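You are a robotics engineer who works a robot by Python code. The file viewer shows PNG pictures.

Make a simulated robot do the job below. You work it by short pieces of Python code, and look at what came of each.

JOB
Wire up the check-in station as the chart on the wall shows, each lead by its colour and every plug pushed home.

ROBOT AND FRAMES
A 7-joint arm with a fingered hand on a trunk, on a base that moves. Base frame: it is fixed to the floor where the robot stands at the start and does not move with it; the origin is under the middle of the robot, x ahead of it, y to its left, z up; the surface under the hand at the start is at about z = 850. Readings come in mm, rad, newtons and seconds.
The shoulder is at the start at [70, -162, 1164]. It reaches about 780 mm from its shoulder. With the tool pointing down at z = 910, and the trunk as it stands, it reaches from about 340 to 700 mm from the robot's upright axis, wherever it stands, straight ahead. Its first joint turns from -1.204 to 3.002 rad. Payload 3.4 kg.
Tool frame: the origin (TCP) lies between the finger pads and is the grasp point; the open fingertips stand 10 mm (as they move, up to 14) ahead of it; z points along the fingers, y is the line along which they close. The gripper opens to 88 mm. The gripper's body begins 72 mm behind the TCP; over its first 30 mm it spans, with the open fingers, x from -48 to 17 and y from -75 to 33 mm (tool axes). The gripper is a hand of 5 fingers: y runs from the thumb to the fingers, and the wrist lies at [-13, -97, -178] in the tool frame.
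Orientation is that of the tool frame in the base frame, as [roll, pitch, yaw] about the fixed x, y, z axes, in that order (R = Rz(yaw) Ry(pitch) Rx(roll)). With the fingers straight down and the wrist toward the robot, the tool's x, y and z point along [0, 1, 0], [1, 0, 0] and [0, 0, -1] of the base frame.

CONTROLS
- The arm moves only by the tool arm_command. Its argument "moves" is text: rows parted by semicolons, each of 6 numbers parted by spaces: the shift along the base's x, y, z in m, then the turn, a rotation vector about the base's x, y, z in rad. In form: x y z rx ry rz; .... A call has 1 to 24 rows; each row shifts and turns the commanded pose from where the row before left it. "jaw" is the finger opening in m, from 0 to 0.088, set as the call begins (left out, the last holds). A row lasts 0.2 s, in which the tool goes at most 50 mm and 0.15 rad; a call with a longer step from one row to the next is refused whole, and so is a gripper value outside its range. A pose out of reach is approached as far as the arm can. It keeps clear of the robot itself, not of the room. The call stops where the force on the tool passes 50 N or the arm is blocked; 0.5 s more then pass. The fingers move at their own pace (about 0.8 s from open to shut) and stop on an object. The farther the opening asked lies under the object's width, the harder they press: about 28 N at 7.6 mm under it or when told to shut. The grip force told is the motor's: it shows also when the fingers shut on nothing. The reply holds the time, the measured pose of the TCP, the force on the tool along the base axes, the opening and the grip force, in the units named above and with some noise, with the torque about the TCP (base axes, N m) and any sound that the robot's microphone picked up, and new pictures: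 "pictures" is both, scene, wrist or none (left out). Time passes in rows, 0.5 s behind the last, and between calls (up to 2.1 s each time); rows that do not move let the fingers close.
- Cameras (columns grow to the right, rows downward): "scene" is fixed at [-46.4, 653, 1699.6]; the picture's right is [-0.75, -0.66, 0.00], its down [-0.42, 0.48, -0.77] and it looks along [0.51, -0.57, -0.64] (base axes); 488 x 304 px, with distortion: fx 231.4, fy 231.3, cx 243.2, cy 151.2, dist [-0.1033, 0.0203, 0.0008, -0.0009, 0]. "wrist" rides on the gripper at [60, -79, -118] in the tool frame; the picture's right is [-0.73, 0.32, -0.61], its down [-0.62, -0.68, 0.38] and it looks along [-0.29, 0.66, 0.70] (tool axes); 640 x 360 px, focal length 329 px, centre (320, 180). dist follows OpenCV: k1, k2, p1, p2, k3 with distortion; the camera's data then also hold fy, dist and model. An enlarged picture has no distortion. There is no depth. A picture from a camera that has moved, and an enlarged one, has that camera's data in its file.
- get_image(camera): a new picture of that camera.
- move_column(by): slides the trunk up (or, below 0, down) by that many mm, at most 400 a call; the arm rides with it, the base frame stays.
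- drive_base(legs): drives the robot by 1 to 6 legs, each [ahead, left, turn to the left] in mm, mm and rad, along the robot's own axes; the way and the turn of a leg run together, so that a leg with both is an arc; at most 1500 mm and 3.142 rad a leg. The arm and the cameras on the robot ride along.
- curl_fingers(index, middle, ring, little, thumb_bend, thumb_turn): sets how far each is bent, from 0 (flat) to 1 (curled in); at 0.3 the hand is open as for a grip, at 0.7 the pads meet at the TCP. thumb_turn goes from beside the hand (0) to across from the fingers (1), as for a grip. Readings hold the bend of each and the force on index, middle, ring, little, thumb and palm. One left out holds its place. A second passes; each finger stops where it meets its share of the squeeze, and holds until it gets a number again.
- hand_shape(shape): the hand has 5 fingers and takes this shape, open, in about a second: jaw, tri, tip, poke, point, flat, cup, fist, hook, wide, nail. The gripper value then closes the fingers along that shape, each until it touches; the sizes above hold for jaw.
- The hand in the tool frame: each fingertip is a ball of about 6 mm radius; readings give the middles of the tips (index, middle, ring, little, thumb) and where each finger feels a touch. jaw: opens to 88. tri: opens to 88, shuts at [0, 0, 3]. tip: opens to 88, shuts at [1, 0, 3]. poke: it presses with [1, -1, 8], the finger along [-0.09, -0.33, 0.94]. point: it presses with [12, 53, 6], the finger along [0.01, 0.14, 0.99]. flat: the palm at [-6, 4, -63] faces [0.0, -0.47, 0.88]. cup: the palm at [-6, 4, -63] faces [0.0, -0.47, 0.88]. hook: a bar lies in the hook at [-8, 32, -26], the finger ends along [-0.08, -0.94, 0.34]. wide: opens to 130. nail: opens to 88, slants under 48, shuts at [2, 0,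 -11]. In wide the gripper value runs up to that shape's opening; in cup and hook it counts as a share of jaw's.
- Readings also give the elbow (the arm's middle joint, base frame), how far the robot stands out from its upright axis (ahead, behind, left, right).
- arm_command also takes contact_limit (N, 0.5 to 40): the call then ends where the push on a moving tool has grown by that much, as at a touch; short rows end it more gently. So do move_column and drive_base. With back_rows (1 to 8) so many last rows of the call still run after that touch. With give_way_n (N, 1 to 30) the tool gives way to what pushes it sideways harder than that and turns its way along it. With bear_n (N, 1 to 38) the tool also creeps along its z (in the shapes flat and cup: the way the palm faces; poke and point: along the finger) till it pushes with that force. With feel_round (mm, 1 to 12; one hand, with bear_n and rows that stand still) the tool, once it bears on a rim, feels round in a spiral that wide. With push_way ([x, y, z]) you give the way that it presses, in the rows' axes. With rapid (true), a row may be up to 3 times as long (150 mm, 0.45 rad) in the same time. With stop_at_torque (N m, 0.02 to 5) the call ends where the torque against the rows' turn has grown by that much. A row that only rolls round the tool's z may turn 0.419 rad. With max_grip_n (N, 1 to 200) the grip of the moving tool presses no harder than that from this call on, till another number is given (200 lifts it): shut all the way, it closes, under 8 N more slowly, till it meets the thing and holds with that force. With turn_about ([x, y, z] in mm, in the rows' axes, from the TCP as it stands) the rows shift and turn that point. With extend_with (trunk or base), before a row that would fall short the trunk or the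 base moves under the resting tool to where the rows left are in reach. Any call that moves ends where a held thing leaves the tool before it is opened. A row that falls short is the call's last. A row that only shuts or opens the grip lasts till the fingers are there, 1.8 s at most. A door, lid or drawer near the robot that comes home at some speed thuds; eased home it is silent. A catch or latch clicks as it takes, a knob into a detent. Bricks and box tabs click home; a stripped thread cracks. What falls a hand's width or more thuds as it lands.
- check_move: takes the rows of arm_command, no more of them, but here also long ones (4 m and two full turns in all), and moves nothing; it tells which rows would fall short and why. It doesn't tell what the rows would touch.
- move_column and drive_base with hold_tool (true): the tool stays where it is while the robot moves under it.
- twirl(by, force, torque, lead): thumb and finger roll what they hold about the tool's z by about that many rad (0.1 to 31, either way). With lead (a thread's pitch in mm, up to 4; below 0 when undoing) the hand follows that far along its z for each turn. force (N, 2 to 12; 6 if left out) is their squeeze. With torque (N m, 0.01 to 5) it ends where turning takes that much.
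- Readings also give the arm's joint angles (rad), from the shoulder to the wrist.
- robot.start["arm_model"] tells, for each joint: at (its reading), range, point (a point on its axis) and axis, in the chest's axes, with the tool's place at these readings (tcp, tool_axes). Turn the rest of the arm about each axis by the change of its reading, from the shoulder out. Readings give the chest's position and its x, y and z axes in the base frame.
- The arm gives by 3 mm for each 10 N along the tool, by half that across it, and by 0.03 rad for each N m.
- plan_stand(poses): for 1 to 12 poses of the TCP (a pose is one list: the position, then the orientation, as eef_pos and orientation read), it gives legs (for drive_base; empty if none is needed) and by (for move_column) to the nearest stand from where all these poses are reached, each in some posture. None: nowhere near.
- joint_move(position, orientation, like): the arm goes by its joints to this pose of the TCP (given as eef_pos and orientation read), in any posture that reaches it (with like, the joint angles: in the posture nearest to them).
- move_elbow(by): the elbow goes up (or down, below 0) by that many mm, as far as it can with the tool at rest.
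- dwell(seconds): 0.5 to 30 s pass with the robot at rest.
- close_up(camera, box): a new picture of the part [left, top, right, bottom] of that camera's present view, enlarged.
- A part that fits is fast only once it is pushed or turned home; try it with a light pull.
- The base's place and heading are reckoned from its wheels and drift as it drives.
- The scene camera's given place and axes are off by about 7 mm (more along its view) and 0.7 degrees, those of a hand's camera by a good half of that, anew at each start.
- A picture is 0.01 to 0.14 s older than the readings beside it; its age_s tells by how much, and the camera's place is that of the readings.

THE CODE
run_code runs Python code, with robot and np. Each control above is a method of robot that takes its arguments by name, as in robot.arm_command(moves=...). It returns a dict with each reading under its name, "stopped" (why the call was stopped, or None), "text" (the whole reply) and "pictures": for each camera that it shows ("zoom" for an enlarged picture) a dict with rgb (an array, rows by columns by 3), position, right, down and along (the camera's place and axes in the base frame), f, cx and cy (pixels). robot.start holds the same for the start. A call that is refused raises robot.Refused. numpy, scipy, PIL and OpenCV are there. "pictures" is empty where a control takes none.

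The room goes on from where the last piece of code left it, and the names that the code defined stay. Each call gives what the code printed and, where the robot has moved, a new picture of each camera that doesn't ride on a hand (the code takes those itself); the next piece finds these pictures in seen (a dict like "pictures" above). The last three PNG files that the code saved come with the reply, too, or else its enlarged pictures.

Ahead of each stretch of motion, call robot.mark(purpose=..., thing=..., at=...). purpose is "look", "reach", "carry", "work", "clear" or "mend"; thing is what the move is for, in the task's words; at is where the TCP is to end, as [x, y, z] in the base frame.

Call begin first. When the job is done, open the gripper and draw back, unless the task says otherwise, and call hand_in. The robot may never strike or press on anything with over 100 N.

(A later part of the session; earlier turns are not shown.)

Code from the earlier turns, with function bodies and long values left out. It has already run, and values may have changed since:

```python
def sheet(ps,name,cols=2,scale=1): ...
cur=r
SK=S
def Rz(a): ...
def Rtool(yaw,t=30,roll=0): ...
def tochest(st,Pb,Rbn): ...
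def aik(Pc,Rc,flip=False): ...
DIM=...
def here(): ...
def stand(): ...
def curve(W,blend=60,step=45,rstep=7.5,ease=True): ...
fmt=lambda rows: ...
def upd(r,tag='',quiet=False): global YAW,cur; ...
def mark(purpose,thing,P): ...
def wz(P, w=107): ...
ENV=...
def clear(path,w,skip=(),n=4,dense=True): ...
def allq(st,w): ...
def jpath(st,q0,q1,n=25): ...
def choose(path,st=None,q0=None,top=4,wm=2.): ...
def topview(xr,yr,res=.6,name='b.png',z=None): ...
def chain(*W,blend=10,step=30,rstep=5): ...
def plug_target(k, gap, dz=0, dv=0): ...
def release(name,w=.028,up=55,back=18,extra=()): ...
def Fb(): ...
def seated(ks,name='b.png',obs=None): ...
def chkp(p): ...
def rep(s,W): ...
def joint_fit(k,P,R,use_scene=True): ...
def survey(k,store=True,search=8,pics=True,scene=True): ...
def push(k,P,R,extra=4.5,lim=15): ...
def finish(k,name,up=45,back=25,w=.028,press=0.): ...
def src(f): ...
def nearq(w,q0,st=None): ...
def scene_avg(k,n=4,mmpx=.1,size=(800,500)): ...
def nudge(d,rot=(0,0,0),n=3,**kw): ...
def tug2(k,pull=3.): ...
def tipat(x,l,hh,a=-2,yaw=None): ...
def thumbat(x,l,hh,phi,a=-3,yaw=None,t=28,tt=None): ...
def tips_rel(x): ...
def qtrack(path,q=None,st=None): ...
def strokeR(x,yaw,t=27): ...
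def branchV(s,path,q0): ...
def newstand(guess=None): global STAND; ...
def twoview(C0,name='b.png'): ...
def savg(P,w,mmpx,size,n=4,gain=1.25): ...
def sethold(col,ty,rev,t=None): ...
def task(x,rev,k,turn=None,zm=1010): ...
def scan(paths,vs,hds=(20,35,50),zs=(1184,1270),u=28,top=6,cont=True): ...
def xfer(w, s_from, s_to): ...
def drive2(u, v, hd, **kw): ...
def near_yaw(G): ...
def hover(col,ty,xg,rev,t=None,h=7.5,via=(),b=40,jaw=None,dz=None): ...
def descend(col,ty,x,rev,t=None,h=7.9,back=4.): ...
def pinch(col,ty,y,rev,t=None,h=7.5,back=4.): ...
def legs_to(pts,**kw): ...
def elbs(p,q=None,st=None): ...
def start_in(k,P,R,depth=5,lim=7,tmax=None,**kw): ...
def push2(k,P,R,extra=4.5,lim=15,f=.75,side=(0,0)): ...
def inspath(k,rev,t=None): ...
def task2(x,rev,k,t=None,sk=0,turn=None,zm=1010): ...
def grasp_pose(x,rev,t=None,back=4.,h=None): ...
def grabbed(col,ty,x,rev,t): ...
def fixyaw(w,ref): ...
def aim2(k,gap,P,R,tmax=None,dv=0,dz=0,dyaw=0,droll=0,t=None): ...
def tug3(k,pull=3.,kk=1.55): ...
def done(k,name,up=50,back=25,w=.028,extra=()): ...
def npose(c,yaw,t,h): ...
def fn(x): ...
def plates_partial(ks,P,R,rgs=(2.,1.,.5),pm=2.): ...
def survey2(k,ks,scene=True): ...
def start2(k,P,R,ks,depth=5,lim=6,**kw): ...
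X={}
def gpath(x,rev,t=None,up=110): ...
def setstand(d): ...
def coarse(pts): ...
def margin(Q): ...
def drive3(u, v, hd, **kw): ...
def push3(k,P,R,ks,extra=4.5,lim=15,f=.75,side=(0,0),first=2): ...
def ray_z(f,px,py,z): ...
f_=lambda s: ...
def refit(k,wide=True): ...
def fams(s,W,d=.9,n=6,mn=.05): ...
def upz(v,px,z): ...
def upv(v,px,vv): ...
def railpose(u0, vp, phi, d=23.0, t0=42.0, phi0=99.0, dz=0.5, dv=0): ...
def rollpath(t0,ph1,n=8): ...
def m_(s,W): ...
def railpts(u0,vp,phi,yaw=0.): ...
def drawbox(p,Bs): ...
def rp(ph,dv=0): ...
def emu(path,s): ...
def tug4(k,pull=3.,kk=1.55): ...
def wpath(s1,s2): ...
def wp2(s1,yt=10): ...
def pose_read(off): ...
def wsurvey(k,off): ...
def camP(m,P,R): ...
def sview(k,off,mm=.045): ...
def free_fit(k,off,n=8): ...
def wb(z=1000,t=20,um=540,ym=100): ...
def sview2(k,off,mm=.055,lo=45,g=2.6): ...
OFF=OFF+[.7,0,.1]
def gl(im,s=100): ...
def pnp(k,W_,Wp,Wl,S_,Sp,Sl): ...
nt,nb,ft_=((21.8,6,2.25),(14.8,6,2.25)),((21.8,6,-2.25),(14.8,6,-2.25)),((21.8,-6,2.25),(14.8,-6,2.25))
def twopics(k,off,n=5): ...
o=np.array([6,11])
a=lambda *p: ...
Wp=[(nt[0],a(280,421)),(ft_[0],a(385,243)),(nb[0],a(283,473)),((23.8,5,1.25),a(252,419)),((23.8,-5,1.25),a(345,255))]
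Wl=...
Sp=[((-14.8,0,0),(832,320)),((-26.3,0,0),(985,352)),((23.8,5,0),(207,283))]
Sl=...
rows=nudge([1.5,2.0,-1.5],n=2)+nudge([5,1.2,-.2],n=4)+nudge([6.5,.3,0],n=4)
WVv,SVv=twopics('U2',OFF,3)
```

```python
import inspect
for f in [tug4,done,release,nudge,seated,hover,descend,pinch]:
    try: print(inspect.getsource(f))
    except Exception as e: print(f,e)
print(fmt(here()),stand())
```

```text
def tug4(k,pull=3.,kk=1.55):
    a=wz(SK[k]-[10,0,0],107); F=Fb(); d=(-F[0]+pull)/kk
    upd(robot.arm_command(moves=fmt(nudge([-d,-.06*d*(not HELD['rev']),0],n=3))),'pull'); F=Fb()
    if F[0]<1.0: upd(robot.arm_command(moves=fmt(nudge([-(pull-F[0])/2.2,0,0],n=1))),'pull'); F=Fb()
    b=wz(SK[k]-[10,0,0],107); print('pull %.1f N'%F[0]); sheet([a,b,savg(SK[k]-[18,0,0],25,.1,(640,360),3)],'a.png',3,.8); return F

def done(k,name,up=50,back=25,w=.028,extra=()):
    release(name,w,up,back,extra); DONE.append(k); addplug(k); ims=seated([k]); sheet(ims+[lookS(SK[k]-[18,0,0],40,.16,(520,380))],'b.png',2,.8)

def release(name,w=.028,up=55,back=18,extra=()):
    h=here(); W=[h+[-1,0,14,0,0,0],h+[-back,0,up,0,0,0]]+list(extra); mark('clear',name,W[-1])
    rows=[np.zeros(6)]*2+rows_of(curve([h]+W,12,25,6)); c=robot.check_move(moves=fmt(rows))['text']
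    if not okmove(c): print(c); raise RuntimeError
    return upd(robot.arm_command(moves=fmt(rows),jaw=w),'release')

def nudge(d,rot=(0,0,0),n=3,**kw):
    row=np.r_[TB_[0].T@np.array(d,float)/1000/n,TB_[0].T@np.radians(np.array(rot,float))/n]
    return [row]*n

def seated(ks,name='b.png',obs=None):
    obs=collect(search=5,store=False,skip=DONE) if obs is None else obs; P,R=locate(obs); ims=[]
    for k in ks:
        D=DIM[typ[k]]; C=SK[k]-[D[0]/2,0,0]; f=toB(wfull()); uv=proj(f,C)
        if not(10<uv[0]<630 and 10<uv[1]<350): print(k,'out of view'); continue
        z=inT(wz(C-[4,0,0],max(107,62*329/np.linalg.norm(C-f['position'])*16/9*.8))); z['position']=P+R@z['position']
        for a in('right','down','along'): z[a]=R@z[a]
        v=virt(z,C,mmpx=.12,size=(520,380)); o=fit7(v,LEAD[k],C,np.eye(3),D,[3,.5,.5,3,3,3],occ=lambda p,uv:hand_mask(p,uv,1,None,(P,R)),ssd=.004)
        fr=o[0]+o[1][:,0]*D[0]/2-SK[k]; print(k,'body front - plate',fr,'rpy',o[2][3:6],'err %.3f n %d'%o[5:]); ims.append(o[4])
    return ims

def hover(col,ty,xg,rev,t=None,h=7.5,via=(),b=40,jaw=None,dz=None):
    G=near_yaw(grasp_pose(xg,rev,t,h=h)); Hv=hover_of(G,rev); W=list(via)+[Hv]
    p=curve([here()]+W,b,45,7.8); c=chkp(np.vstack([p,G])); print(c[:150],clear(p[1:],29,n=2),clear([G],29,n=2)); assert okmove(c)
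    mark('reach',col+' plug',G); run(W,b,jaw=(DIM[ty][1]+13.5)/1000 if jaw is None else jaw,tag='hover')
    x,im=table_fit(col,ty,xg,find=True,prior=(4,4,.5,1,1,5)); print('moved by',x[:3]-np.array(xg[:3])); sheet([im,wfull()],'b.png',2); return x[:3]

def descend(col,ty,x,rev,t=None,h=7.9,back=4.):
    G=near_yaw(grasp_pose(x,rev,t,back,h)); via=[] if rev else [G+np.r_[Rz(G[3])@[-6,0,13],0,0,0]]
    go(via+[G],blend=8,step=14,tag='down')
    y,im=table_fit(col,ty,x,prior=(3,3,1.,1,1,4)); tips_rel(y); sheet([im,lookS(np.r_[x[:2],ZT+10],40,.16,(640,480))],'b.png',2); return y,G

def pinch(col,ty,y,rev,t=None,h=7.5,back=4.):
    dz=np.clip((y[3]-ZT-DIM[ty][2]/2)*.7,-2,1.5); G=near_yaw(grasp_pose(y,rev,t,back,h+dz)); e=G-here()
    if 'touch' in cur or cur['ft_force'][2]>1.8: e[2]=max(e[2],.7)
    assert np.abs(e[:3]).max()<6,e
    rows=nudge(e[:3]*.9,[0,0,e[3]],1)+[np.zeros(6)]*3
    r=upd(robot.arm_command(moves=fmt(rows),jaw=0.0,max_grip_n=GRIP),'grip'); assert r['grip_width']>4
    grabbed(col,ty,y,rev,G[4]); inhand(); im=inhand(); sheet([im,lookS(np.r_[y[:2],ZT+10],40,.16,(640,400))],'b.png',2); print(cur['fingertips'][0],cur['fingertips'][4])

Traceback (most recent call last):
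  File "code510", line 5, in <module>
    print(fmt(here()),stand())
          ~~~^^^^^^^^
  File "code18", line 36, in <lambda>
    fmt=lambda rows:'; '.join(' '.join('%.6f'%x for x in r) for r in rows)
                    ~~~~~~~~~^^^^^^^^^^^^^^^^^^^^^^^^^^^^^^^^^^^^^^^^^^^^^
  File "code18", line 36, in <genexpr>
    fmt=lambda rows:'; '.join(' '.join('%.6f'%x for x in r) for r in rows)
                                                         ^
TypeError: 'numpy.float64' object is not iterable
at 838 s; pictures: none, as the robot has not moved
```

```python
print(here(),Fb())
mark('work','white plug',here()+[-8,0,0,0,0,0])
F=Fb(); d=(-F[0]+2.5)/1.9
a=wz(SK['U2']-[10,0,0],107)
upd(robot.arm_command(moves=fmt(nudge([-d,-1.2,0],n=3))),'pull'); print(Fb())
b=wz(SK['U2']-[10,0,0],107); sheet([a,b,savg(SK['U2']-[18,0,0],25,.1,(640,360),3)],'a.png',3,.8)
```

```text
[ 722.2  -590.8   882.     -3.2    34.5    -0.74] [-11.86  -3.42   0.6 ]
pull t=839 [ 718.2 -588.4  881.2   -2.9   34.8   -0.7] F [-1.1 -2.  -0.1] w 7.4 gf 18.1 q [ 1.32  0.23  2.08  0.82  0.4   0.65 -0.81]  touch: [[1.4, 8.1, 4.5], -, -, -, [-1.0, -8.1, 2.7]]
[-1.14 -2.01 -0.1 ]
at 839 s; pictures: scene, a.png
```

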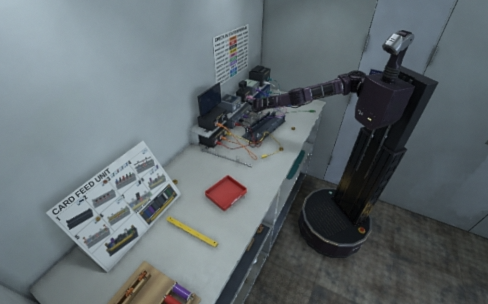

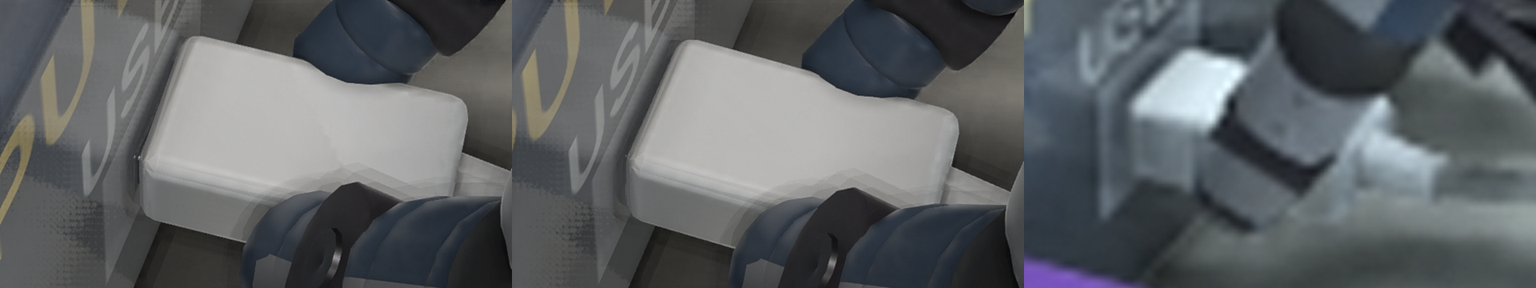

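```python
upd(robot.arm_command(moves=fmt(nudge([-1.6,-.3,0],n=1))),'pull'); print(Fb())
b=wz(SK['U2']-[10,0,0],107); sheet([a,b,savg(SK['U2']-[18,0,0],25,.1,(640,360),3)],'a.png',3,.8)
```

```text
pull t=839 [ 718.  -588.6  882.    -2.9   34.7   -0.7] F [ 2.8 -1.4  1. ] w 7.6 gf 18.4 q [ 1.33  0.22  2.09  0.83  0.4   0.65 -0.81]  touch: [[1.1, 7.7, 4.1], -, -, -, [-0.2, -8.8, 2.0]]
[ 2.77 -1.4   1.  ]
at 839 s; pictures: scene, a.png
```

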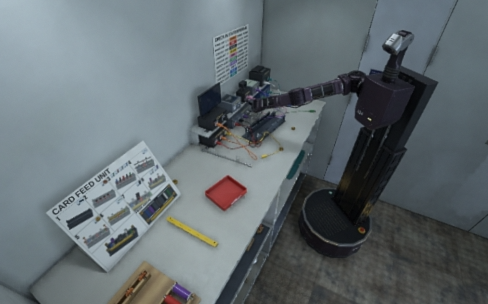

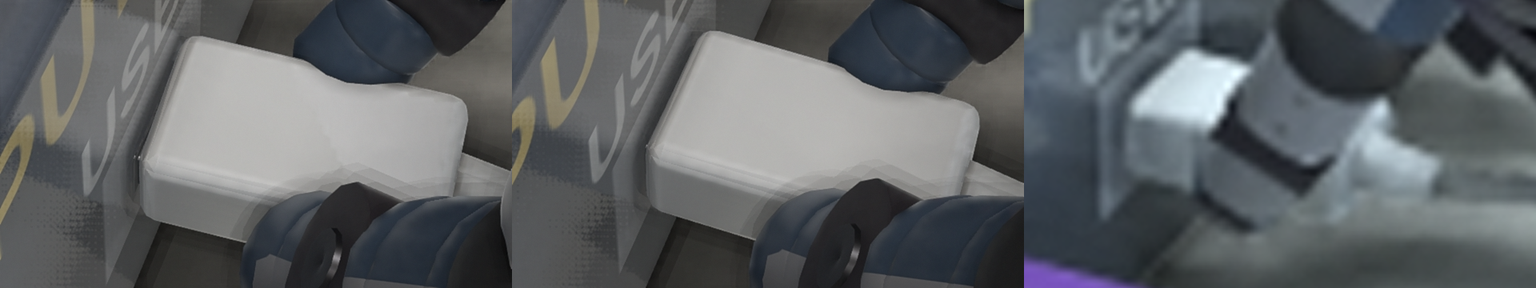

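```python
print(X['G1'],X['y1'],stand(),cur['joint_angles'] if 'joint_angles' in cur else list(cur.keys()))
```

```text
[ 354.93 -862.52 -151.77] [ 453.67 -249.6    52.43] (np.float64(-43.30178981104597), np.float64(-565.1451778014404), np.float64(49.444596094926254), 1226.7) ['stopped', 'text', 'time_s', 'eef_pos', 'orientation', 'ft_force', 'moment', 'grip_width', 'gripper_force', 'shape', 'bend', 'finger forces', 'fingertips', 'touch', 'joint angles', 'elbow', "joints allow a turn about the tool's z of", 'trunk travel left (down, up)', 'robot x, y, heading', 'stands out', 'chest position', 'chest axes', 'pictures']
at 839 s; pictures: none, as the robot has not moved
```

```python
s=stand(); print(np.round(cur['joint angles'],2))
for nm,x,k in [('G1',X['G1'],'nL'),('y1',X['y1'],'nP')]:
    for t in (35,38,41):
        T=task2(x,True,k,t); print(nm,t,T[[1,-1]].round()); fams(s,T)
topview((280,800),(-1060,-120),.8,'a.png')
```

```text
[ 1.33  0.22  2.09  0.83  0.4   0.65 -0.81]
G1 35 [[ 360. -860.  861.   28.  -35.    0.]
 [ 739. -509.  975.  180.  -35.   -0.]]
    [-0.6  2.1 -0.9  2.1  1.2 -0.9  2.4] m 0.18 elb [ 396. -733. 1319.]
    [1.2 0.3 2.1 2.1 1.9 0.6 2.5] m 0.18 elb [ 377. -478. 1115.]
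    [1.6 0.5 2.3 2.1 2.7 0.1 1.4] m 0.14 elb [ 421. -530. 1221.]
    [ 1.1  0.2  2.   2.1 -1.3 -0.7 -0.5] m 0.14 elb [ 353. -474. 1074.]
    [ 1.6  0.5  2.3  2.1 -0.4 -0.1 -1.7] m 0.14 elb [ 421. -530. 1221.]
    [ 1.7  0.6  2.3  2.1  0.7 -0.1 -2.9] m 0.14 elb [ 426. -551. 1243.]
G1 38 [[ 360. -860.  861.   28.  -38.    0.]
 [ 739. -509.  975.  180.  -38.   -0.]]
    [-0.7  2.1 -0.8  2.   1.3 -0.9  2.4] m 0.19 elb [ 399. -728. 1314.]
    [ 1.7  0.6  2.3  2.   1.3 -0.2  2.7] m 0.19 elb [ 427. -559. 1250.]
    [1.  0.2 1.9 2.  1.8 0.8 2.7] m 0.19 elb [ 342. -474. 1059.]
    [ 1.4  0.4  2.2  2.  -1.4 -0.3 -0.6] m 0.09 elb [ 402. -493. 1167.]
    [ 1.6  0.5  2.3  2.  -2.3  0.1  0.1] m 0.09 elb [ 423. -536. 1228.]
    [ 0.2  1.9 -1.4  2.   1.2 -1.3  2.2] m 0.08 elb [ 347. -821. 1291.]
G1 41 [[ 360. -860.  861.   28.  -41.    0.]
 [ 739. -509.  975.  180.  -41.   -0.]]
    [-0.7  2.1 -0.8  2.   1.4 -0.9  2.3] m 0.20 elb [ 403. -723. 1309.]
    [1.3 0.3 2.1 2.  1.6 0.4 2.7] m 0.18 elb [ 380. -476. 1124.]
    [ 2.   0.8  2.4  2.   1.5 -0.5  2.4] m 0.15 elb [ 428. -621. 1286.]
    [ 0.2  1.8 -1.3  2.   1.2 -1.4  2.1] m 0.05 elb [ 353. -816. 1286.]
y1 35 [[ 450. -254.  861.  232.  -35.    0.]
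 [ 739. -455.  975.  180.  -35.   -0.]]
    [ 1.2  1.  -1.7  1.5  2.  -0.4 -1.7] m 0.75 elb [ 426. -625. 1159.]
    [ 1.1  1.  -1.4  1.5 -1.3  0.5  1.5] m 0.71 elb [ 420. -633. 1136.]
    [ 0.7  0.8 -0.7  1.5  1.5 -0.9 -1.5] m 0.52 elb [ 384. -635. 1059.]
    [ 0.5  0.7 -0.5  1.5 -1.8  1.1  1.6] m 0.36 elb [ 363. -625. 1030.]
    [ 1.6  0.9 -2.2  1.5 -0.4  0.3  0.9] m 0.35 elb [ 433. -596. 1212.]
    [ 1.7 -0.2  2.5  1.5  2.   1.4 -0.3] m 0.05 elb [ 293. -358. 1247.]
y1 38 [[ 450. -254.  861.  232.  -38.    0.]
 [ 739. -455.  975.  180.  -38.   -0.]]
    [ 1.2  1.  -1.7  1.6  2.  -0.4 -1.7] m 0.76 elb [ 425. -631. 1156.]
    [ 1.1  1.  -1.6  1.6 -1.2  0.4  1.5] m 0.68 elb [ 422. -636. 1145.]
    [ 0.6  0.8 -0.7  1.6  1.5 -0.8 -1.6] m 0.56 elb [ 380. -642. 1055.]
    [ 0.6  0.8 -0.6  1.6 -1.7  0.9  1.6] m 0.51 elb [ 374. -640. 1045.]
    [ 1.6  0.9 -2.2  1.6 -0.2  0.2  0.7] m 0.35 elb [ 433. -601. 1210.]
y1 41 [[ 450. -254.  861.  232.  -41.    0.]
 [ 738. -455.  975.  180.  -41.   -0.]]
    [ 0.9  1.  -1.2  1.6  1.7 -0.5 -1.6] m 0.73 elb [ 407. -650. 1107.]
    [ 0.7  0.9 -1.   1.6 -1.6  0.6  1.6] m 0.66 elb [ 396. -652. 1084.]
    [ 1.4  1.  -1.9  1.6 -0.9  0.2  1.2] m 0.66 elb [ 429. -626. 1175.]
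    [ 1.6  0.9 -2.3  1.6  0.4  0.2  0.1] m 0.25 elb [ 433. -598. 1217.]
    [ 1.5  0.9 -2.1  1.6  2.8 -0.2 -2.4] m 0.09 elb [ 432. -613. 1197.]
at 839 s; pictures: a.png
```

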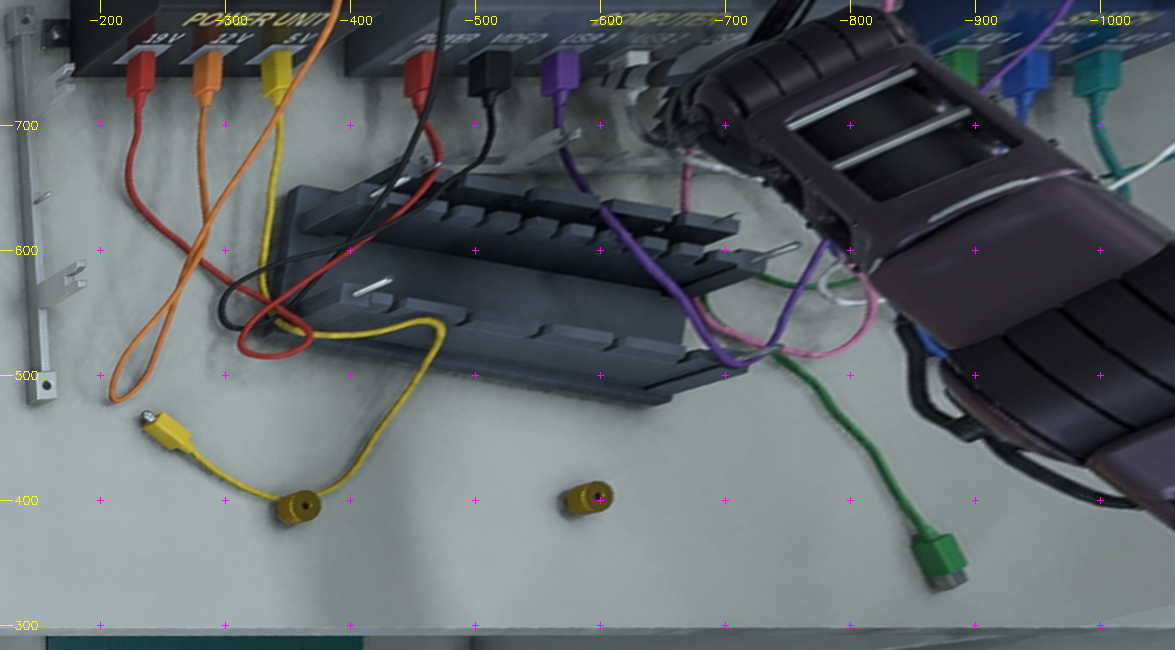

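```python
h=here(); rel=[h+[-1,0,14,0,0,0],h+[-35,0,70,0,0,0]]
for rev,t,turn in [(True,37,None),(True,37,208.2),(False,30,None),(False,30,208.2)]:
    T=task2(X['G1'],rev,'nL',t,turn=turn)
    d=360*np.round((h[3]-T[0,3])/360); T[:,3]+=d
    print(rev,turn,T[[1,-1],3],m_(s,T))
    via=np.r_[520,-700,1000,(h[3]+T[0,3])/2,(h[4]+T[0,4])/2,0]
    p=curve([h]+rel+[via]+list(T),20,45,7.8,False)
    print('   ',chkp(p)[:300])
    if rev and turn is None:
        Q=qtrack(p); print(Q[::4].round(1))
```

```text
True None [ 28.23 180.  ] 0.19
    every row is in reach
[[ 1.3  0.2  2.1  0.8  0.4  0.7 -0.8]
 [ 1.9  0.1  2.3  1.7  0.3  0.3 -1.4]
 [ 2.1  0.3  2.2  2.  -0.   0.2 -1.8]
 [ 1.7  0.5  2.3  2.1 -0.2 -0.  -1.9]
 [ 1.8  0.4  2.1  2.2 -0.3 -0.1 -2. ]
 [ 1.8  0.1  2.   2.3 -0.4 -0.4 -2.2]
 [ 1.8 -0.   2.   2.3 -0.5 -0.7 -2.4]
 [ 1.8 -0.   1.9  2.2 -0.6 -1.  -2.6]
 [ 1.8  0.1  1.9  1.9 -0.8 -1.3 -2.8]
 [ 1.7  0.3  2.   1.3 -0.9 -1.3 -2.8]]
True 208.2 [  28.2 -180. ] -0.51
    would fall short: row 13, 14, 15, 16, 17, 18, 19, 20, 21, 22, 23, 24 (row 13: joint 6 at its end (1 is at the shoulder); short by 29.0 mm and 0.209 rad; another posture of the arm reaches the last pose; with extend_with the robot looks for a place from which the rows are in reach)
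False None [-151.77    0.  ] 0.00
    every row is in reach
False 208.2 [-151.8 -360. ] -0.19
    would fall short: row 12, 13, 14, 15 (row 12: joint 1, 6 at its end (1 is at the shoulder); short by 34.0 mm and 0.244 rad; another posture of the arm reaches the last pose; with extend_with the robot looks for a place from which the rows are in reach)
at 839 s; pictures: scene
```

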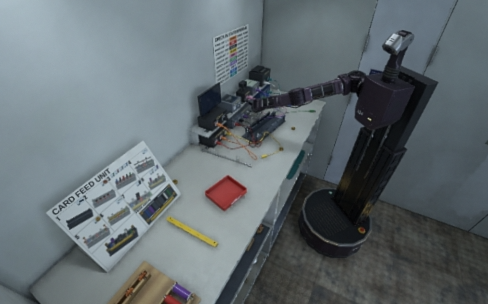

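```python
I=inspath('nL',True,37)
q,m,el=allq(s,I[-1])
o=np.lexsort((q[:,0],np.sign(q[:,2])))
for i in o:
    if m[i]>.05 and q[i,4]>-1.6 and q[i,4]<1.6: print(q[i].round(1),round(m[i],2),jpath(s,q[i],q[i])[0,6:9].round())
```

```text
[ 0.6  1.  -0.1  1.   1.3 -1.  -1.5] 0.44 [ 395. -694. 1099.]
[ 0.6  1.  -0.1  1.   1.3 -0.9 -1.5] 0.47 [ 396. -699. 1105.]
[ 0.6  1.  -0.2  1.   1.4 -0.9 -1.5] 0.51 [ 398. -703. 1111.]
[ 0.6  1.1 -0.3  1.   1.4 -0.9 -1.5] 0.54 [ 399. -708. 1117.]
[ 0.6  1.1 -0.4  1.   1.5 -0.8 -1.4] 0.58 [ 400. -711. 1124.]
[ 0.7  1.1 -0.4  1.   1.6 -0.8 -1.4] 0.62 [ 402. -714. 1131.]
[ 0.7  1.1 -0.4  1.  -1.6  0.8  1.7] 0.62 [ 402. -714. 1131.]
[ 0.7  1.2 -0.5  1.  -1.5  0.8  1.7] 0.65 [ 403. -717. 1138.]
[ 0.7  1.2 -0.6  1.  -1.5  0.7  1.7] 0.69 [ 405. -719. 1145.]
[ 0.8  1.2 -0.8  1.  -1.4  0.7  1.7] 0.72 [ 406. -721. 1153.]
[ 0.9  1.2 -0.9  1.  -1.3  0.7  1.7] 0.76 [ 408. -722. 1160.]
[ 0.9  1.2 -1.   1.  -1.3  0.6  1.7] 0.79 [ 409. -722. 1168.]
[ 1.   1.3 -1.2  1.  -1.2  0.6  1.6] 0.83 [ 410. -722. 1175.]
[ 1.1  1.3 -1.3  1.  -1.1  0.6  1.6] 0.86 [ 412. -722. 1183.]
[ 1.2  1.3 -1.5  1.  -1.   0.5  1.6] 0.89 [ 413. -720. 1190.]
[ 1.3  1.3 -1.6  1.  -0.9  0.5  1.5] 0.92 [ 415. -719. 1198.]
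[ 1.4  1.3 -1.8  1.  -0.8  0.5  1.5] 0.76 [ 416. -717. 1205.]
[ 1.5  1.3 -2.   1.  -0.7  0.4  1.4] 0.6 [ 418. -714. 1212.]
[ 1.6  1.3 -2.1  1.  -0.6  0.4  1.3] 0.46 [ 419. -711. 1219.]
[ 1.7  1.2 -2.2  1.  -0.4  0.4  1.3] 0.32 [ 420. -707. 1226.]
[ 1.8  1.2 -2.4  1.  -0.3  0.4  1.2] 0.19 [ 421. -703. 1232.]
[ 1.8  1.2 -2.5  1.  -0.1  0.4  1.1] 0.08 [ 422. -698. 1238.]
[ 0.6  1.   0.   1.   1.2 -1.  -1.5] 0.41 [ 394. -689. 1093.]
[ 0.6  0.9  0.1  1.   1.2 -1.  -1.5] 0.37 [ 393. -683. 1088.]
[ 0.6  0.9  0.1  1.   1.1 -1.1 -1.5] 0.34 [ 392. -677. 1084.]
[ 0.6  0.9  0.2  1.   1.1 -1.1 -1.5] 0.31 [ 391. -671. 1079.]
[ 0.6  0.8  0.2  1.   1.  -1.1 -1.6] 0.28 [ 390. -664. 1076.]
[ 0.6  0.8  0.3  1.   1.  -1.2 -1.6] 0.25 [ 389. -657. 1072.]
[ 0.6  0.8  0.3  1.   0.9 -1.2 -1.6] 0.22 [ 389. -650. 1069.]
[ 0.6  0.7  0.4  1.   0.9 -1.2 -1.6] 0.19 [ 388. -643. 1067.]
[ 0.7  0.7  0.4  1.   0.8 -1.3 -1.7] 0.16 [ 388. -635. 1065.]
[ 0.7  0.7  0.5  1.   0.8 -1.3 -1.7] 0.14 [ 387. -627. 1064.]
[ 0.7  0.7  0.5  1.   0.7 -1.3 -1.7] 0.11 [ 387. -620. 1063.]
[ 0.7  0.6  0.6  1.   0.7 -1.3 -1.7] 0.09 [ 387. -612. 1063.]
[ 0.7  0.6  0.6  1.   0.6 -1.3 -1.8] 0.07 [ 387. -604. 1063.]
[ 1.4  0.4  1.8  1.  -0.6 -1.3 -2.5] 0.07 [ 407. -501. 1175.]
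[ 1.4  0.4  1.8  1.  -0.7 -1.3 -2.6] 0.09 [ 408. -502. 1183.]
[ 1.5  0.4  1.9  1.  -0.7 -1.3 -2.6] 0.11 [ 410. -503. 1190.]
[ 1.5  0.4  1.9  1.  -0.8 -1.3 -2.6] 0.13 [ 411. -504. 1197.]
[ 1.5  0.4  2.   1.  -0.8 -1.3 -2.6] 0.16 [ 413. -507. 1205.]
[ 1.6  0.4  2.   1.  -0.9 -1.2 -2.7] 0.19 [ 414. -509. 1212.]
[ 1.6  0.4  2.1  1.  -0.9 -1.2 -2.7] 0.21 [ 415. -512. 1219.]
[ 1.6  0.5  2.1  1.  -1.  -1.2 -2.7] 0.24 [ 417. -516. 1225.]
[ 1.6  0.5  2.2  1.  -1.  -1.1 -2.7] 0.27 [ 418. -520. 1232.]
[ 1.7  0.5  2.2  1.  -1.1 -1.1 -2.8] 0.25 [ 419. -524. 1238.]
[ 1.7  0.5  2.3  1.  -1.1 -1.1 -2.8] 0.23 [ 421. -529. 1244.]
[ 1.7  0.5  2.3  1.  -1.2 -1.  -2.8] 0.22 [ 422. -535. 1249.]
[ 1.8  0.5  2.4  1.  -1.2 -1.  -2.8] 0.2 [ 423. -540. 1254.]
[ 1.8  0.6  2.4  1.  -1.3 -1.  -2.8] 0.16 [ 424. -546. 1259.]
[ 1.8  0.6  2.5  1.  -1.3 -0.9 -2.8] 0.12 [ 425. -553. 1263.]
[ 1.8  0.6  2.5  1.  -1.4 -0.9 -2.8] 0.07 [ 426. -560. 1267.]
at 839 s; pictures: none, as the robot has not moved
```

```python
for k,x in [('nP',X['y1']),('nL',X['G1'])]:
    for rev,t in [(False,30),(False,35),(True,35),(True,38),(True,41)]:
        T=task2(x,rev,k,t); print(k,rev,t,'grasp',m_(s,T[:3]),'ins',m_(s,T[-3:]),'all',m_(s,T),clear(T[-2:],10,n=2),clear([T[-1]],28,n=2),'| G',clear([T[1]],28,n=1))
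print(DIM, list(ENV.keys()))
```

```text
nP False 30 grasp 0.06 ins   -  all   -  [(7.3, 'itip', 'upper'), (7.3, 'ttip', 'upper')] [(7.3, 'itip', 'upper'), (7.4, 'ttip', 'upper')] | G [(15.6, 'curl', 'table')]
nP False 35 grasp 0.04 ins   -  all   -  [(7.2, 'itip', 'upper'), (7.3, 'ttip', 'upper')] [(7.3, 'itip', 'upper'), (7.4, 'ttip', 'upper')] | G [(10.9, 'curl', 'table')]
nP True 35 grasp 0.86 ins 0.85 all 0.75 [(0.4, 'curl', 'upper'), (7.2, 'itip', 'upper')] [(0.4, 'curl', 'upper'), (7.3, 'itip', 'upper')] | G [(26.9, 'curl', 'table')]
nP True 38 grasp 0.82 ins 0.90 all 0.76 [(2.9, 'curl', 'upper'), (7.2, 'itip', 'upper')] [(2.9, 'curl', 'upper'), (7.3, 'itip', 'upper')] | G [(26.4, 'curl', 'table')]
nP True 41 grasp 0.80 ins 0.95 all 0.73 [(5.5, 'curl', 'upper'), (7.2, 'itip', 'upper')] [(5.5, 'curl', 'upper'), (7.3, 'itip', 'upper')] | G [(25.8, 'curl', 'table')]
nL False 30 grasp 0.02 ins 0.42 all 0.00 [(7.2, 'itip', 'upper'), (7.2, 'ttip', 'upper')] [(7.3, 'itip', 'upper'), (7.4, 'ttip', 'upper')] | G [(15.6, 'curl', 'table')]
nL False 35 grasp -0.05 ins 0.40 all -0.07 [(7.2, 'itip', 'upper'), (7.2, 'ttip', 'upper')] [(7.2, 'itip', 'upper'), (7.4, 'ttip', 'upper')] | G [(10.9, 'curl', 'table')]
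nL True 35 grasp 0.31 ins 0.86 all 0.18 [(0.4, 'curl', 'upper'), (7.2, 'itip', 'upper')] [(0.4, 'curl', 'upper'), (7.2, 'itip', 'upper')] | G [(26.9, 'curl', 'table')]
nL True 38 grasp 0.34 ins 0.90 all 0.19 [(2.8, 'curl', 'upper'), (7.1, 'itip', 'upper')] [(2.8, 'curl', 'upper'), (7.2, 'itip', 'upper')] | G [(26.4, 'curl', 'table')]
nL True 41 grasp 0.37 ins 0.97 all 0.20 [(5.4, 'curl', 'upper'), (7.1, 'itip', 'upper')] [(5.4, 'curl', 'upper'), (7.2, 'itip', 'upper')] | G [(25.8, 'curl', 'table')]
{'P': [29.65, 11.65, 11.55, 1.5, 9.5, 5.5, 5.5, 2.7], 'V': [29.65, 20.65, 11.55, 1.5, 9, 14, 4.5, 1], 'L': [29.5, 15.7, 12.95, 1.5, 13.0, 11.7, 8, 1.5], 'U': [29.65, 16.65, 10.62, 1.5, 9, 12, 4.5, 1], 'Ls': [29.5, 12.95, 15.7, 1.5, 13, 8, 11.7, 1.5]} ['table', 'pu', 'comp', 'switch', 'shelf', 'upper', 'printer', 'monitor', 'camhead', 'wall', 'back', 'frame', 'pinA', 'pinB', 'pinC', 'pinD', 'pinE', 'pinF', 'tray', 'sink', 'nut1', 'nut2', 'nut3', 'nut4', 'ybar', 'poster', 'partsboard', 'rail', 'fork1', 'fork2', 'rpin', 'plugU3', 'plugcam', 'plugL1', 'plugpL', 'plugL3', 'plugL2', 'plugcL', 'plugU1', 'plugpad', 'plug5V', 'plug19V', 'plugsV', 'plugcP', 'plugcV', 'rail1', 'r1f1', 'r1f2', 'plug12V', 'plugsP', 'plugpU']
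at 839 s; pictures: none, as the robot has not moved
```

```python
h=here(); rel=[h+[-1,0,14,0,0,0],h+[-35,0,70,0,0,0],h+[-120,0,150,0,0,0]]
qr=qtrack(curve([h]+rel,10,25,6))[-1]; print(qr.round(1))
TG=task2(X['G1'],True,'nL',40); TY=task2(X['y1'],True,'nP',40)
print('now -> G1'); oG=choose(chain(TG[0]+[30,20,100,0,0,0],*TG),q0=qr,top=6)
print('now -> y1'); oY=choose(chain(TY[0]+[0,-20,110,0,0,0],*TY),q0=qr,top=6)
qe=qtrack(chain(TG[-1],TG[-1]+[-35,0,70,0,0,0],TG[-1]+[-120,0,100,0,0,0]),q=np.array([1.6,.45,2.1,1.,-1.,-1.2,-2.7]))[-1]
print('nL -> y1',qe.round(1)); oY2=choose(chain(TY[0]+[0,-20,110,0,0,0],*TY),q0=qe,top=6)
```

```text
[ 1.9 -0.2  2.2  1.8  0.4  0.3 -1.1]
now -> G1
0 [ 2.    0.41  2.07  2.1  -0.45  0.22 -1.94] m 0.05 dq 0.8 off 37 zmin 1003 elb z 1307 v -518 [(90.7, 'ttip', 'pinB')]
1 [ 2.27  0.56  2.15  2.1  -1.21  0.47 -1.29] m 0.05 dq 1.6 off 43 zmin 1003 elb z 1307 v -582 [(101.5, 'ttip', 'pinB')]
2 [ 1.    0.16  1.55  2.1  -1.54 -1.12 -0.45] m 0.05 dq 1.9 off 103 zmin 975 elb z 1066 v -474 [(89.1, 'ttip', 'pinB')]
3 [ 2.    0.41  2.07  2.1   2.69 -0.22  1.2 ] m 0.18 dq 2.3 off 86 zmin 1003 elb z 1307 v -518 [(90.5, 'curl', 'pinB')]
4 [ 1.67  0.27  1.92  2.1  -2.09 -0.36 -0.18] m 0.05 dq 2.4 off 77 zmin 995 elb z 1247 v -467 [(100.1, 'ttip', 'pinB')]
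5 [ 2.27  0.56  2.15  2.1   1.93 -0.47  1.85] m 0.20 dq 2.9 off 104 zmin 1003 elb z 1307 v -582 [(103.0, 'curl', 'pinB')]
now -> y1
0 [ 0.77  1.   -0.72  1.81  1.53 -0.93 -1.35] m 0.48 dq 2.9 off 606 zmin 1013 elb z 1111 v -670 [(108.4, 'itip', 'pinB')]
1 [ 0.77  1.   -0.72  1.81 -1.61  0.93  1.79] m 0.48 dq 2.9 off 626 zmin 1013 elb z 1111 v -670 [(108.4, 'itip', 'pinB')]
2 [ 1.34  1.14 -1.51  1.81  1.8  -0.58 -1.4 ] m 0.71 dq 3.7 off 729 zmin 1013 elb z 1194 v -676 [(108.4, 'itip', 'pinB')]
3 [ 1.34  1.14 -1.51  1.81 -1.34  0.58  1.74] m 0.66 dq 3.7 off 731 zmin 1013 elb z 1194 v -676 [(108.4, 'itip', 'pinB')]
4 [ 1.88  1.06 -2.23  1.81  2.26 -0.31 -1.7 ] m 0.33 dq 4.4 off 816 zmin 1013 elb z 1262 v -657 [(108.4, 'itip', 'pinB')]
5 [ 1.88  1.06 -2.23  1.81 -0.88  0.31  1.44] m 0.33 dq 4.4 off 812 zmin 1013 elb z 1262 v -657 [(108.4, 'itip', 'pinB')]
nL -> y1 [ 2.   0.1  2.   1.8 -1.  -1.4 -3. ]
0 [ 0.77  1.   -0.72  1.81  1.53 -0.93 -1.35] m 0.48 dq 2.7 off 550 zmin 1013 elb z 1111 v -670 [(94.9, 'itip', 'camhead')]
1 [ 1.34  1.14 -1.51  1.81  1.8  -0.58 -1.4 ] m 0.71 dq 3.5 off 678 zmin 1013 elb z 1194 v -676 [(104.6, 'itip', 'camhead')]
2 [ 1.88  1.06 -2.23  1.81  2.26 -0.31 -1.7 ] m 0.33 dq 4.2 off 775 zmin 1013 elb z 1262 v -657 [(111.8, 'itip', 'camhead')]
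3 [ 1.69  1.11 -1.97  1.81 -1.12  0.41  1.62] m 0.59 dq 4.6 off 782 zmin 1013 elb z 1235 v -667 [(117.3, 'itip', 'camhead')]
4 [ 0.84  1.04 -0.82  1.81 -1.57  0.87  1.79] m 0.54 dq 4.8 off 677 zmin 1013 elb z 1125 v -673 [(115.1, 'curl', 'camhead')]
at 839 s; pictures: none, as the robot has not moved
```

```python
import time
def dpf(st,path,sel):
    V=None
    for w in path[::-1]:
        a=allq(st,w)
        if a is None: return -1,None
        q,m,el=a; m=np.where(sel(q),m,-1)
        V=m if V is None else np.minimum(m,np.where(np.abs(q[:,None]-prev[None]).max(2)<.55,V[None],-1).max(1)); prev=q
    i=V.argmax(); return round(float(V[i]),2),q[i].round(1)
selp=lambda q:(q[:,2]>.9)
cG=chain(*task2(X['G1'],True,'nL',40),step=45,rstep=9); cGn=chain(*task2(X['G1'],False,'nL',30),step=45,rstep=9)
cY=chain(*task2(X['y1'],False,'nP',30),step=45,rstep=9); cYr=chain(*task2(X['y1'],True,'nP',40),step=45,rstep=9)
t0=time.time(); res=[]
for u in (-43,25):
  for v in (-640,-565,-480,-400,-320):
    for hd in (5,20,35,50):
      for z in (1160,1228,1300):
        st_=(u,v,hd,z); res.append((st_,[dpf(st_,c,selp)[0] for c in (cG,cGn,cY,cYr)]))
print(time.time()-t0)
for j in range(4):
    print(j,sorted([(r[1][j],r[0]) for r in res],reverse=True)[:4])
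for r in sorted(res,key=lambda r:-min(max(r[1][:2]),max(r[1][2:])))[:8]: print(r)
```

```text
31.81385564804077
0 [(0.29, (-43, -400, 50, 1160)), (0.26, (-43, -480, 35, 1160)), (0.25, (-43, -480, 50, 1228)), (0.23, (25, -320, 35, 1160))]
1 [(0.21, (25, -565, 50, 1228)), (0.17, (25, -640, 50, 1228)), (0.11, (25, -565, 50, 1160)), (0.07, (25, -480, 35, 1228))]
2 [(0.04, (-43, -320, 50, 1300)), (0.04, (-43, -320, 50, 1228)), (-0.06, (-43, -320, 50, 1160)), (-0.07, (-43, -400, 50, 1300))]
3 [(0.13, (-43, -640, 50, 1300)), (0.11, (-43, -320, 50, 1160)), (0.11, (-43, -640, 50, 1228)), (0.1, (25, -320, 50, 1160))]
((-43, -640, 50, 1300), [0.17, -1, -1, 0.13])
((-43, -640, 50, 1228), [0.19, -1, -1, 0.11])
((-43, -320, 50, 1160), [0.18, -1, -0.06, 0.11])
((25, -320, 50, 1160), [0.17, -1, -1, 0.1])
((-43, -640, 50, 1160), [0.18, -1, -1, 0.09])
((-43, -565, 50, 1228), [0.2, 0.02, -1, 0.04])
((-43, -565, 50, 1160), [0.16, -0.09, -1, 0.03])
((-43, -400, 50, 1160), [0.29, -1, -0.1, 0.03])
at 839 s; pictures: none, as the robot has not moved
```

```python
def track(st,path,q0,jump=.45,cap=.35,wq=.02,q1=None):
    A=[allq(st,w) for w in path]
    if any(a is None for a in A): return None
    # min-cost path: penalise low margin and joint travel
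    pen=lambda m:np.where(m<.03,1e3,30*np.maximum(cap-m,0)**2)
    C=pen(A[0][1])+np.where(np.abs(A[0][0]-q0).max(1)<.5,np.linalg.norm(A[0][0]-q0,axis=1),1e4); B=[]
    for a,b in zip(A[:-1],A[1:]):
        D=b[0][:,None]-a[0][None]; c=np.where(np.abs(D).max(2)<jump,(D**2).sum(2),1e4)+C[None]
        B.append(c.argmin(1)); C=c.min(1)+pen(b[1])
    if q1 is not None: C=C+np.where(q1(A[-1][0]),0,1e4)
    i=C.argmin(); cost=C[i]; idx=[i]
    for b in B[::-1]: idx.append(b[idx[-1]])
    idx=idx[::-1]
    return cost,np.array([a[0][i] for a,i in zip(A,idx)]),np.array([a[1][i] for a,i in zip(A,idx)]),np.array([a[2][i] for a,i in zip(A,idx)])
h=here(); qn=np.array(cur['joint angles'])
via=np.r_[520,-720,1010,12,-5,0]
full=np.vstack([curve([h,h+[-1,0,14,0,0,0],h+[-35,0,70,0,0,0],via,TG[0]],30,25,5,False),chain(*TG,step=25,rstep=5)])
r=track(s,full,qn,q1=lambda q:q[:,2]<-.5); print(r[0],len(full))
for w,q_,m_2,e_ in list(zip(full,*r[1:]))[::3]: print(w.round(),q_.round(1),round(m_2,2),e_.round())
```

```text
3018.814673995895 65
[ 718. -589.  882.   -3.   35.   -1.] [ 1.3  0.2  2.1  0.8  0.4  0.7 -0.8] 0.5 [ 378. -463. 1139.]
[ 685. -592.  944.   -3.   34.   -1.] [ 1.5  0.1  2.1  1.3  0.5  0.5 -1.1] 0.47 [ 356. -414. 1199.]
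[ 631. -630.  970.    2.   22.   -0.] [ 1.8  0.1  2.2  1.6  0.5  0.4 -1.5] 0.41 [ 360. -420. 1270.]
[ 577. -674.  990.    7.    9.   -0.] [ 2.   0.2  2.2  1.8  0.3  0.3 -1.6] 0.35 [ 368. -457. 1331.]
[ 523. -718. 1005.   12.   -4.   -0.] [ 2.1  0.3  2.2  1.9 -0.1  0.4 -1.7] 0.36 [ 371. -497. 1371.]
[ 473. -761.  978.   17.  -15.    0.] [ 2.1  0.4  2.2  2.  -0.3  0.3 -1.7] 0.36 [ 388. -519. 1356.]
[ 424. -803.  946.   22.  -26.    0.] [ 2.   0.5  2.2  2.  -0.8  0.2 -1.3] 0.32 [ 409. -547. 1327.]
[ 376. -846.  914.   27.  -36.    0.] [ 1.8  0.6  2.3  2.  -1.2  0.1 -1. ] 0.27 [ 423. -544. 1261.]
[ 360. -860.  878.   28.  -40.    0.] [ 1.3  0.3  2.2  2.  -1.6 -0.3 -0.4] 0.34 [ 392. -490. 1136.]
[ 360. -860.  927.   28.  -40.    0.] [ 1.4  0.3  2.1  2.1 -1.5 -0.4 -0.5] 0.44 [ 390. -477. 1152.]
[ 375. -844.  977.   35.  -40.    0.] [ 1.4  0.2  1.9  2.2 -1.4 -0.5 -0.8] 0.32 [ 378. -449. 1168.]
[ 409. -810.  991.   50.  -40.    0.] [ 1.4  0.1  1.9  2.3 -1.2 -0.5 -1.1] 0.26 [ 353. -415. 1175.]
[ 442. -776. 1004.   64.  -40.    0.] [ 1.5 -0.1  1.8  2.3 -1.  -0.6 -1.4] 0.21 [ 331. -391. 1183.]
[ 476. -742. 1018.   79.  -40.    0.] [ 1.5 -0.1  1.8  2.3 -0.8 -0.7 -1.7] 0.2 [ 316. -376. 1192.]
[ 509. -708. 1032.   94.  -40.    0.] [ 1.5 -0.2  1.7  2.3 -0.7 -0.8 -1.9] 0.21 [ 309. -369. 1201.]
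[ 541. -674. 1042.  109.  -40.    0.] [ 1.5 -0.2  1.7  2.3 -0.6 -1.  -2.1] 0.24 [ 309. -369. 1209.]
[ 568. -640. 1045.  123.  -40.    0.] [ 1.7 -0.1  1.8  2.2 -0.6 -1.  -2.5] 0.3 [ 320. -379. 1260.]
[ 594. -606. 1048.  138.  -40.    0.] [ 1.8 -0.   1.9  2.1 -0.6 -1.1 -2.7] 0.28 [ 333. -397. 1291.]
[ 621. -572. 1051.  153.  -40.    0.] [ 0.8  0.2  1.   2.  -0.  -1.8 -1.6] -0.35 [ 323. -497. 1022.]
[ 648. -538. 1053.  167.  -40.    0.] [-0.1  1.1  0.4  1.8  1.  -1.1 -0.7] 0.34 [ 353. -789. 1109.]
[ 680. -509. 1044.  180.  -40.    0.] [ 0.2  1.2  0.1  1.5  1.3 -0.9 -1. ] 0.48 [ 376. -768. 1129.]
[ 716. -509.  981.  180.  -40.    0.] [ 0.5  1.2 -0.4  1.2  1.5 -0.7 -1.3] 0.74 [ 390. -748. 1137.]
at 839 s; pictures: none, as the robot has not moved
```

```python
e=TG[-1]; qE=np.array([1.6,.45,2.1,1.,-1.,-1.2,-2.7])
for flip in (0,1):
  q0_=qE.copy()
  if flip: q0_[4]+=np.pi; q0_[5]*=-1; q0_[6]+=np.pi
  for via in ([600,-420,1020,190,-40,0],[600,-420,1020,190,-60,0],[600,-420,1020,190,-60,-25],[600,-420,1020,190,-60,25],[600,-400,1000,200,-40,25],[600,-400,1000,200,-40,-25]):
    full=curve([e,e+[-1,0,14,0,0,0],e+[-35,0,50,0,0,0],np.array(via,float),TY[0]+[10,-10,50,0,0,0],TY[0]],40,14,3,False)
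    r=track(s,full,q0_,q1=lambda q:q[:,2]<-.5)
    print(flip,via,None if r is None else (round(r[0],1),r[2].min().round(2),r[3][:,2].min().round(),r[1][-1].round(1)))
```

```text
0 [600, -420, 1020, 190, -40, 0] (np.float64(2008.2), np.float64(-0.09), np.float64(1032.0), array([ 0.5,  0.7, -0.5,  1.6,  1.4, -0.9, -1.6]))
0 [600, -420, 1020, 190, -60, 0] (np.float64(2008.2), np.float64(-0.09), np.float64(1023.0), array([ 0.5,  0.7, -0.5,  1.6,  1.4, -0.9, -1.6]))
0 [600, -420, 1020, 190, -60, -25] (np.float64(2008.2), np.float64(-0.09), np.float64(1021.0), array([ 0.5,  0.7, -0.5,  1.6,  1.4, -0.9, -1.6]))
0 [600, -420, 1020, 190, -60, 25] (np.float64(2008.2), np.float64(-0.09), np.float64(1048.0), array([ 0.6,  0.9, -0.8,  1.6,  1.5, -0.8, -1.6]))
0 [600, -400, 1000, 200, -40, 25] (np.float64(2008.3), np.float64(-0.09), np.float64(1048.0), array([ 0.7,  0.9, -1. ,  1.6,  1.6, -0.7, -1.6]))
0 [600, -400, 1000, 200, -40, -25] (np.float64(2008.1), np.float64(-0.09), np.float64(1028.0), array([ 0.5,  0.7, -0.5,  1.6,  1.4, -0.9, -1.6]))
1 [600, -420, 1020, 190, -40, 0] (np.float64(10000.2), np.float64(0.38), np.float64(1032.0), array([ 0.5,  0.7, -0.5,  1.6,  1.4, -0.9, -1.6]))
1 [600, -420, 1020, 190, -60, 0] (np.float64(10000.2), np.float64(0.37), np.float64(1023.0), array([ 0.5,  0.7, -0.5,  1.6,  1.4, -0.9, -1.6]))
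1 [600, -420, 1020, 190, -60, -25] (np.float64(10000.3), np.float64(0.43), np.float64(1021.0), array([ 0.5,  0.7, -0.5,  1.6,  1.4, -0.9, -1.6]))
1 [600, -420, 1020, 190, -60, 25] (np.float64(10000.3), np.float64(0.35), np.float64(1063.0), array([ 0.6,  0.9, -0.8,  1.6,  1.5, -0.8, -1.6]))
1 [600, -400, 1000, 200, -40, 25] (np.float64(10000.2), np.float64(0.35), np.float64(1085.0), array([ 0.7,  0.9, -1. ,  1.6,  1.6, -0.7, -1.6]))
1 [600, -400, 1000, 200, -40, -25] (np.float64(10000.2), np.float64(0.42), np.float64(1032.0), array([ 0.5,  0.7, -0.5,  1.6,  1.4, -0.9, -1.6]))
at 839 s; pictures: none, as the robot has not moved
```

```python
e=TG[-1]
for flip in (0,1):
  q0_=qE.copy()
  if flip: q0_[4]+=np.pi; q0_[5]*=-1; q0_[6]+=np.pi
  for d2,via in (([-30,0,35,0,-10,0],[660,-470,1020,180,-58,0]),([-30,0,35,-5,-12,0],[660,-470,1020,170,-62,0]),([-30,0,35,0,-10,10],[660,-470,1020,180,-55,20]),([-30,0,35,0,-10,-10],[660,-470,1020,180,-55,-20])):
    full=curve([e,e+[-1,0,14,0,0,0],e+d2,np.array(via,float),np.array([560,-380,1000,200,-50,0.]),TY[0]+[10,-10,50,0,0,0],TY[0]],20,10,2,False)
    r=track(s,full,q0_,jump=.3,q1=lambda q:q[:,2]<-.5)
    print(flip,via,None if r is None else (round(r[0],1),r[2].min().round(2),r[3][:,2].min().round(),r[1][-1].round(1)))
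print()
for w in (h+[-35,0,70,0,0,0],h+[-50,0,100,0,15,0]):
    a=aik(*tochest(s,w[:3],Rtool(*w[3:])),False); el=a[2]@Rz(s[2]).T+[s[0],s[1],s[3]]
    for i in range(0,len(el),max(1,len(el)//24)): print(a[0][i].round(1),round(a[1][i],2),el[i].round())
    break
```

```text
0 [660, -470, 1020, 180, -58, 0] (np.float64(3007.9), np.float64(-0.09), np.float64(1021.0), array([ 0.5,  0.7, -0.5,  1.6,  1.4, -0.9, -1.6]))
0 [660, -470, 1020, 170, -62, 0] (np.float64(3007.4), np.float64(-0.08), np.float64(1023.0), array([ 0.5,  0.7, -0.5,  1.6,  1.4, -0.9, -1.6]))
0 [660, -470, 1020, 180, -55, 20] (np.float64(3008.3), np.float64(-0.08), np.float64(1037.0), array([ 0.6,  0.8, -0.7,  1.6,  1.5, -0.8, -1.6]))
0 [660, -470, 1020, 180, -55, -20] (np.float64(4005.7), np.float64(-0.09), np.float64(1020.0), array([ 0.5,  0.7, -0.5,  1.6,  1.4, -0.9, -1.6]))
1 [660, -470, 1020, 180, -58, 0] (np.float64(10000.2), np.float64(0.36), np.float64(1027.0), array([ 0.5,  0.7, -0.5,  1.6,  1.4, -0.9, -1.6]))
1 [660, -470, 1020, 170, -62, 0] (np.float64(10000.3), np.float64(0.36), np.float64(1023.0), array([ 0.5,  0.7, -0.5,  1.6,  1.4, -0.9, -1.6]))
1 [660, -470, 1020, 180, -55, 20] (np.float64(10000.2), np.float64(0.37), np.float64(1052.0), array([ 0.6,  0.8, -0.7,  1.6,  1.5, -0.8, -1.6]))
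1 [660, -470, 1020, 180, -55, -20] (np.float64(10000.2), np.float64(0.36), np.float64(1027.0), array([ 0.5,  0.7, -0.5,  1.6,  1.4, -0.9, -1.6]))

[-1.2  2.6 -0.2  1.3  1.8 -0.8 -3.1] -0.08 [ 415. -533. 1292.]
[-1.2  2.5 -0.   1.3  1.6 -1.  -3.1] -0.06 [ 423. -562. 1289.]
[-1.2  2.4  0.2  1.3  1.5 -1.1 -3.1] -0.06 [ 428. -591. 1280.]
[-1.2  2.2  0.4  1.3  1.3 -1.2 -3.1] -0.1 [ 431. -618. 1265.]
[ 1.8  1.  -2.5  1.3  1.2 -1.4 -3.1] -0.13 [ 432. -641. 1245.]
[ 1.6  1.1 -2.2  1.3  1.  -1.5  3.1] -0.08 [ 430. -661. 1221.]
[ 1.4  1.1 -1.8  1.3  0.9 -1.6  3. ] -0.18 [ 426. -675. 1194.]
[ 1.1  1.1 -1.4  1.3  0.7 -1.7  2.9] -0.28 [ 420. -683. 1165.]
[ 0.9  1.1 -1.   1.3  0.5 -1.8  2.8] -0.35 [ 412. -686. 1136.]
[ 0.7  1.  -0.7  1.3  0.3 -1.8  2.7] -0.41 [ 402. -682. 1107.]
[ 0.6  0.9 -0.4  1.3  0.1 -1.9  2.5] -0.44 [ 391. -672. 1080.]
[ 0.5  0.8 -0.2  1.3 -0.1 -1.9  2.4] -0.44 [ 379. -657. 1056.]
[ 0.5  0.7 -0.   1.3 -0.3 -1.8  2.3] -0.42 [ 367. -636. 1037.]
[ 0.5  0.6  0.2  1.3 -0.5 -1.8  2.1] -0.37 [ 356. -612. 1022.]
[ 0.6  0.5  0.3  1.3 -0.6 -1.7  2. ] -0.3 [ 345. -585. 1013.]
[ 0.6  0.4  0.5  1.3 -0.8 -1.6  1.9] -0.21 [ 336. -555. 1010.]
[ 0.7  0.3  0.6  1.3 -1.  -1.5  1.8] -0.1 [ 329. -526. 1013.]
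[ 0.8  0.2  0.8  1.3 -1.1 -1.4  1.7] 0.01 [ 323. -497. 1022.]
[ 0.8  0.1  0.9  1.3 -1.3 -1.3  1.7] 0.14 [ 320. -470. 1037.]
[ 0.9  0.   1.1  1.3 -1.4 -1.1  1.7] 0.27 [ 319. -447. 1056.]
[ 1.  -0.   1.3  1.3 -1.6 -1.   1.7] 0.4 [ 321. -427. 1080.]
[ 1.2 -0.   1.5  1.3 -1.7 -0.9  1.7] 0.38 [ 325. -413. 1107.]
[ 1.3 -0.   1.6  1.3 -1.9 -0.7  1.7] 0.37 [ 331. -405. 1136.]
[ 1.4 -0.   1.8  1.3 -2.2 -0.6  1.8] 0.39 [ 339. -402. 1165.]
[ 1.5  0.   2.   1.3 -2.5 -0.5  2. ] 0.38 [ 349. -406. 1194.]
[ 1.6  0.1  2.2  1.3 -2.9 -0.5  2.2] -0.0 [ 360. -416. 1221.]
[ 1.7  0.2  2.3  1.3  3.  -0.5  2.6] -0.12 [ 372. -431. 1245.]
[ 1.8  0.2  2.5  1.3  2.6 -0.5  2.8] 0.09 [ 384. -452. 1265.]
[ 1.8  0.3  2.6  1.3  2.3 -0.6  3. ] -0.07 [ 395. -476. 1280.]
[-1.2  2.7 -0.4  1.3  2.  -0.7  3.1] -0.14 [ 406. -504. 1289.]
at 839 s; pictures: none, as the robot has not moved
```

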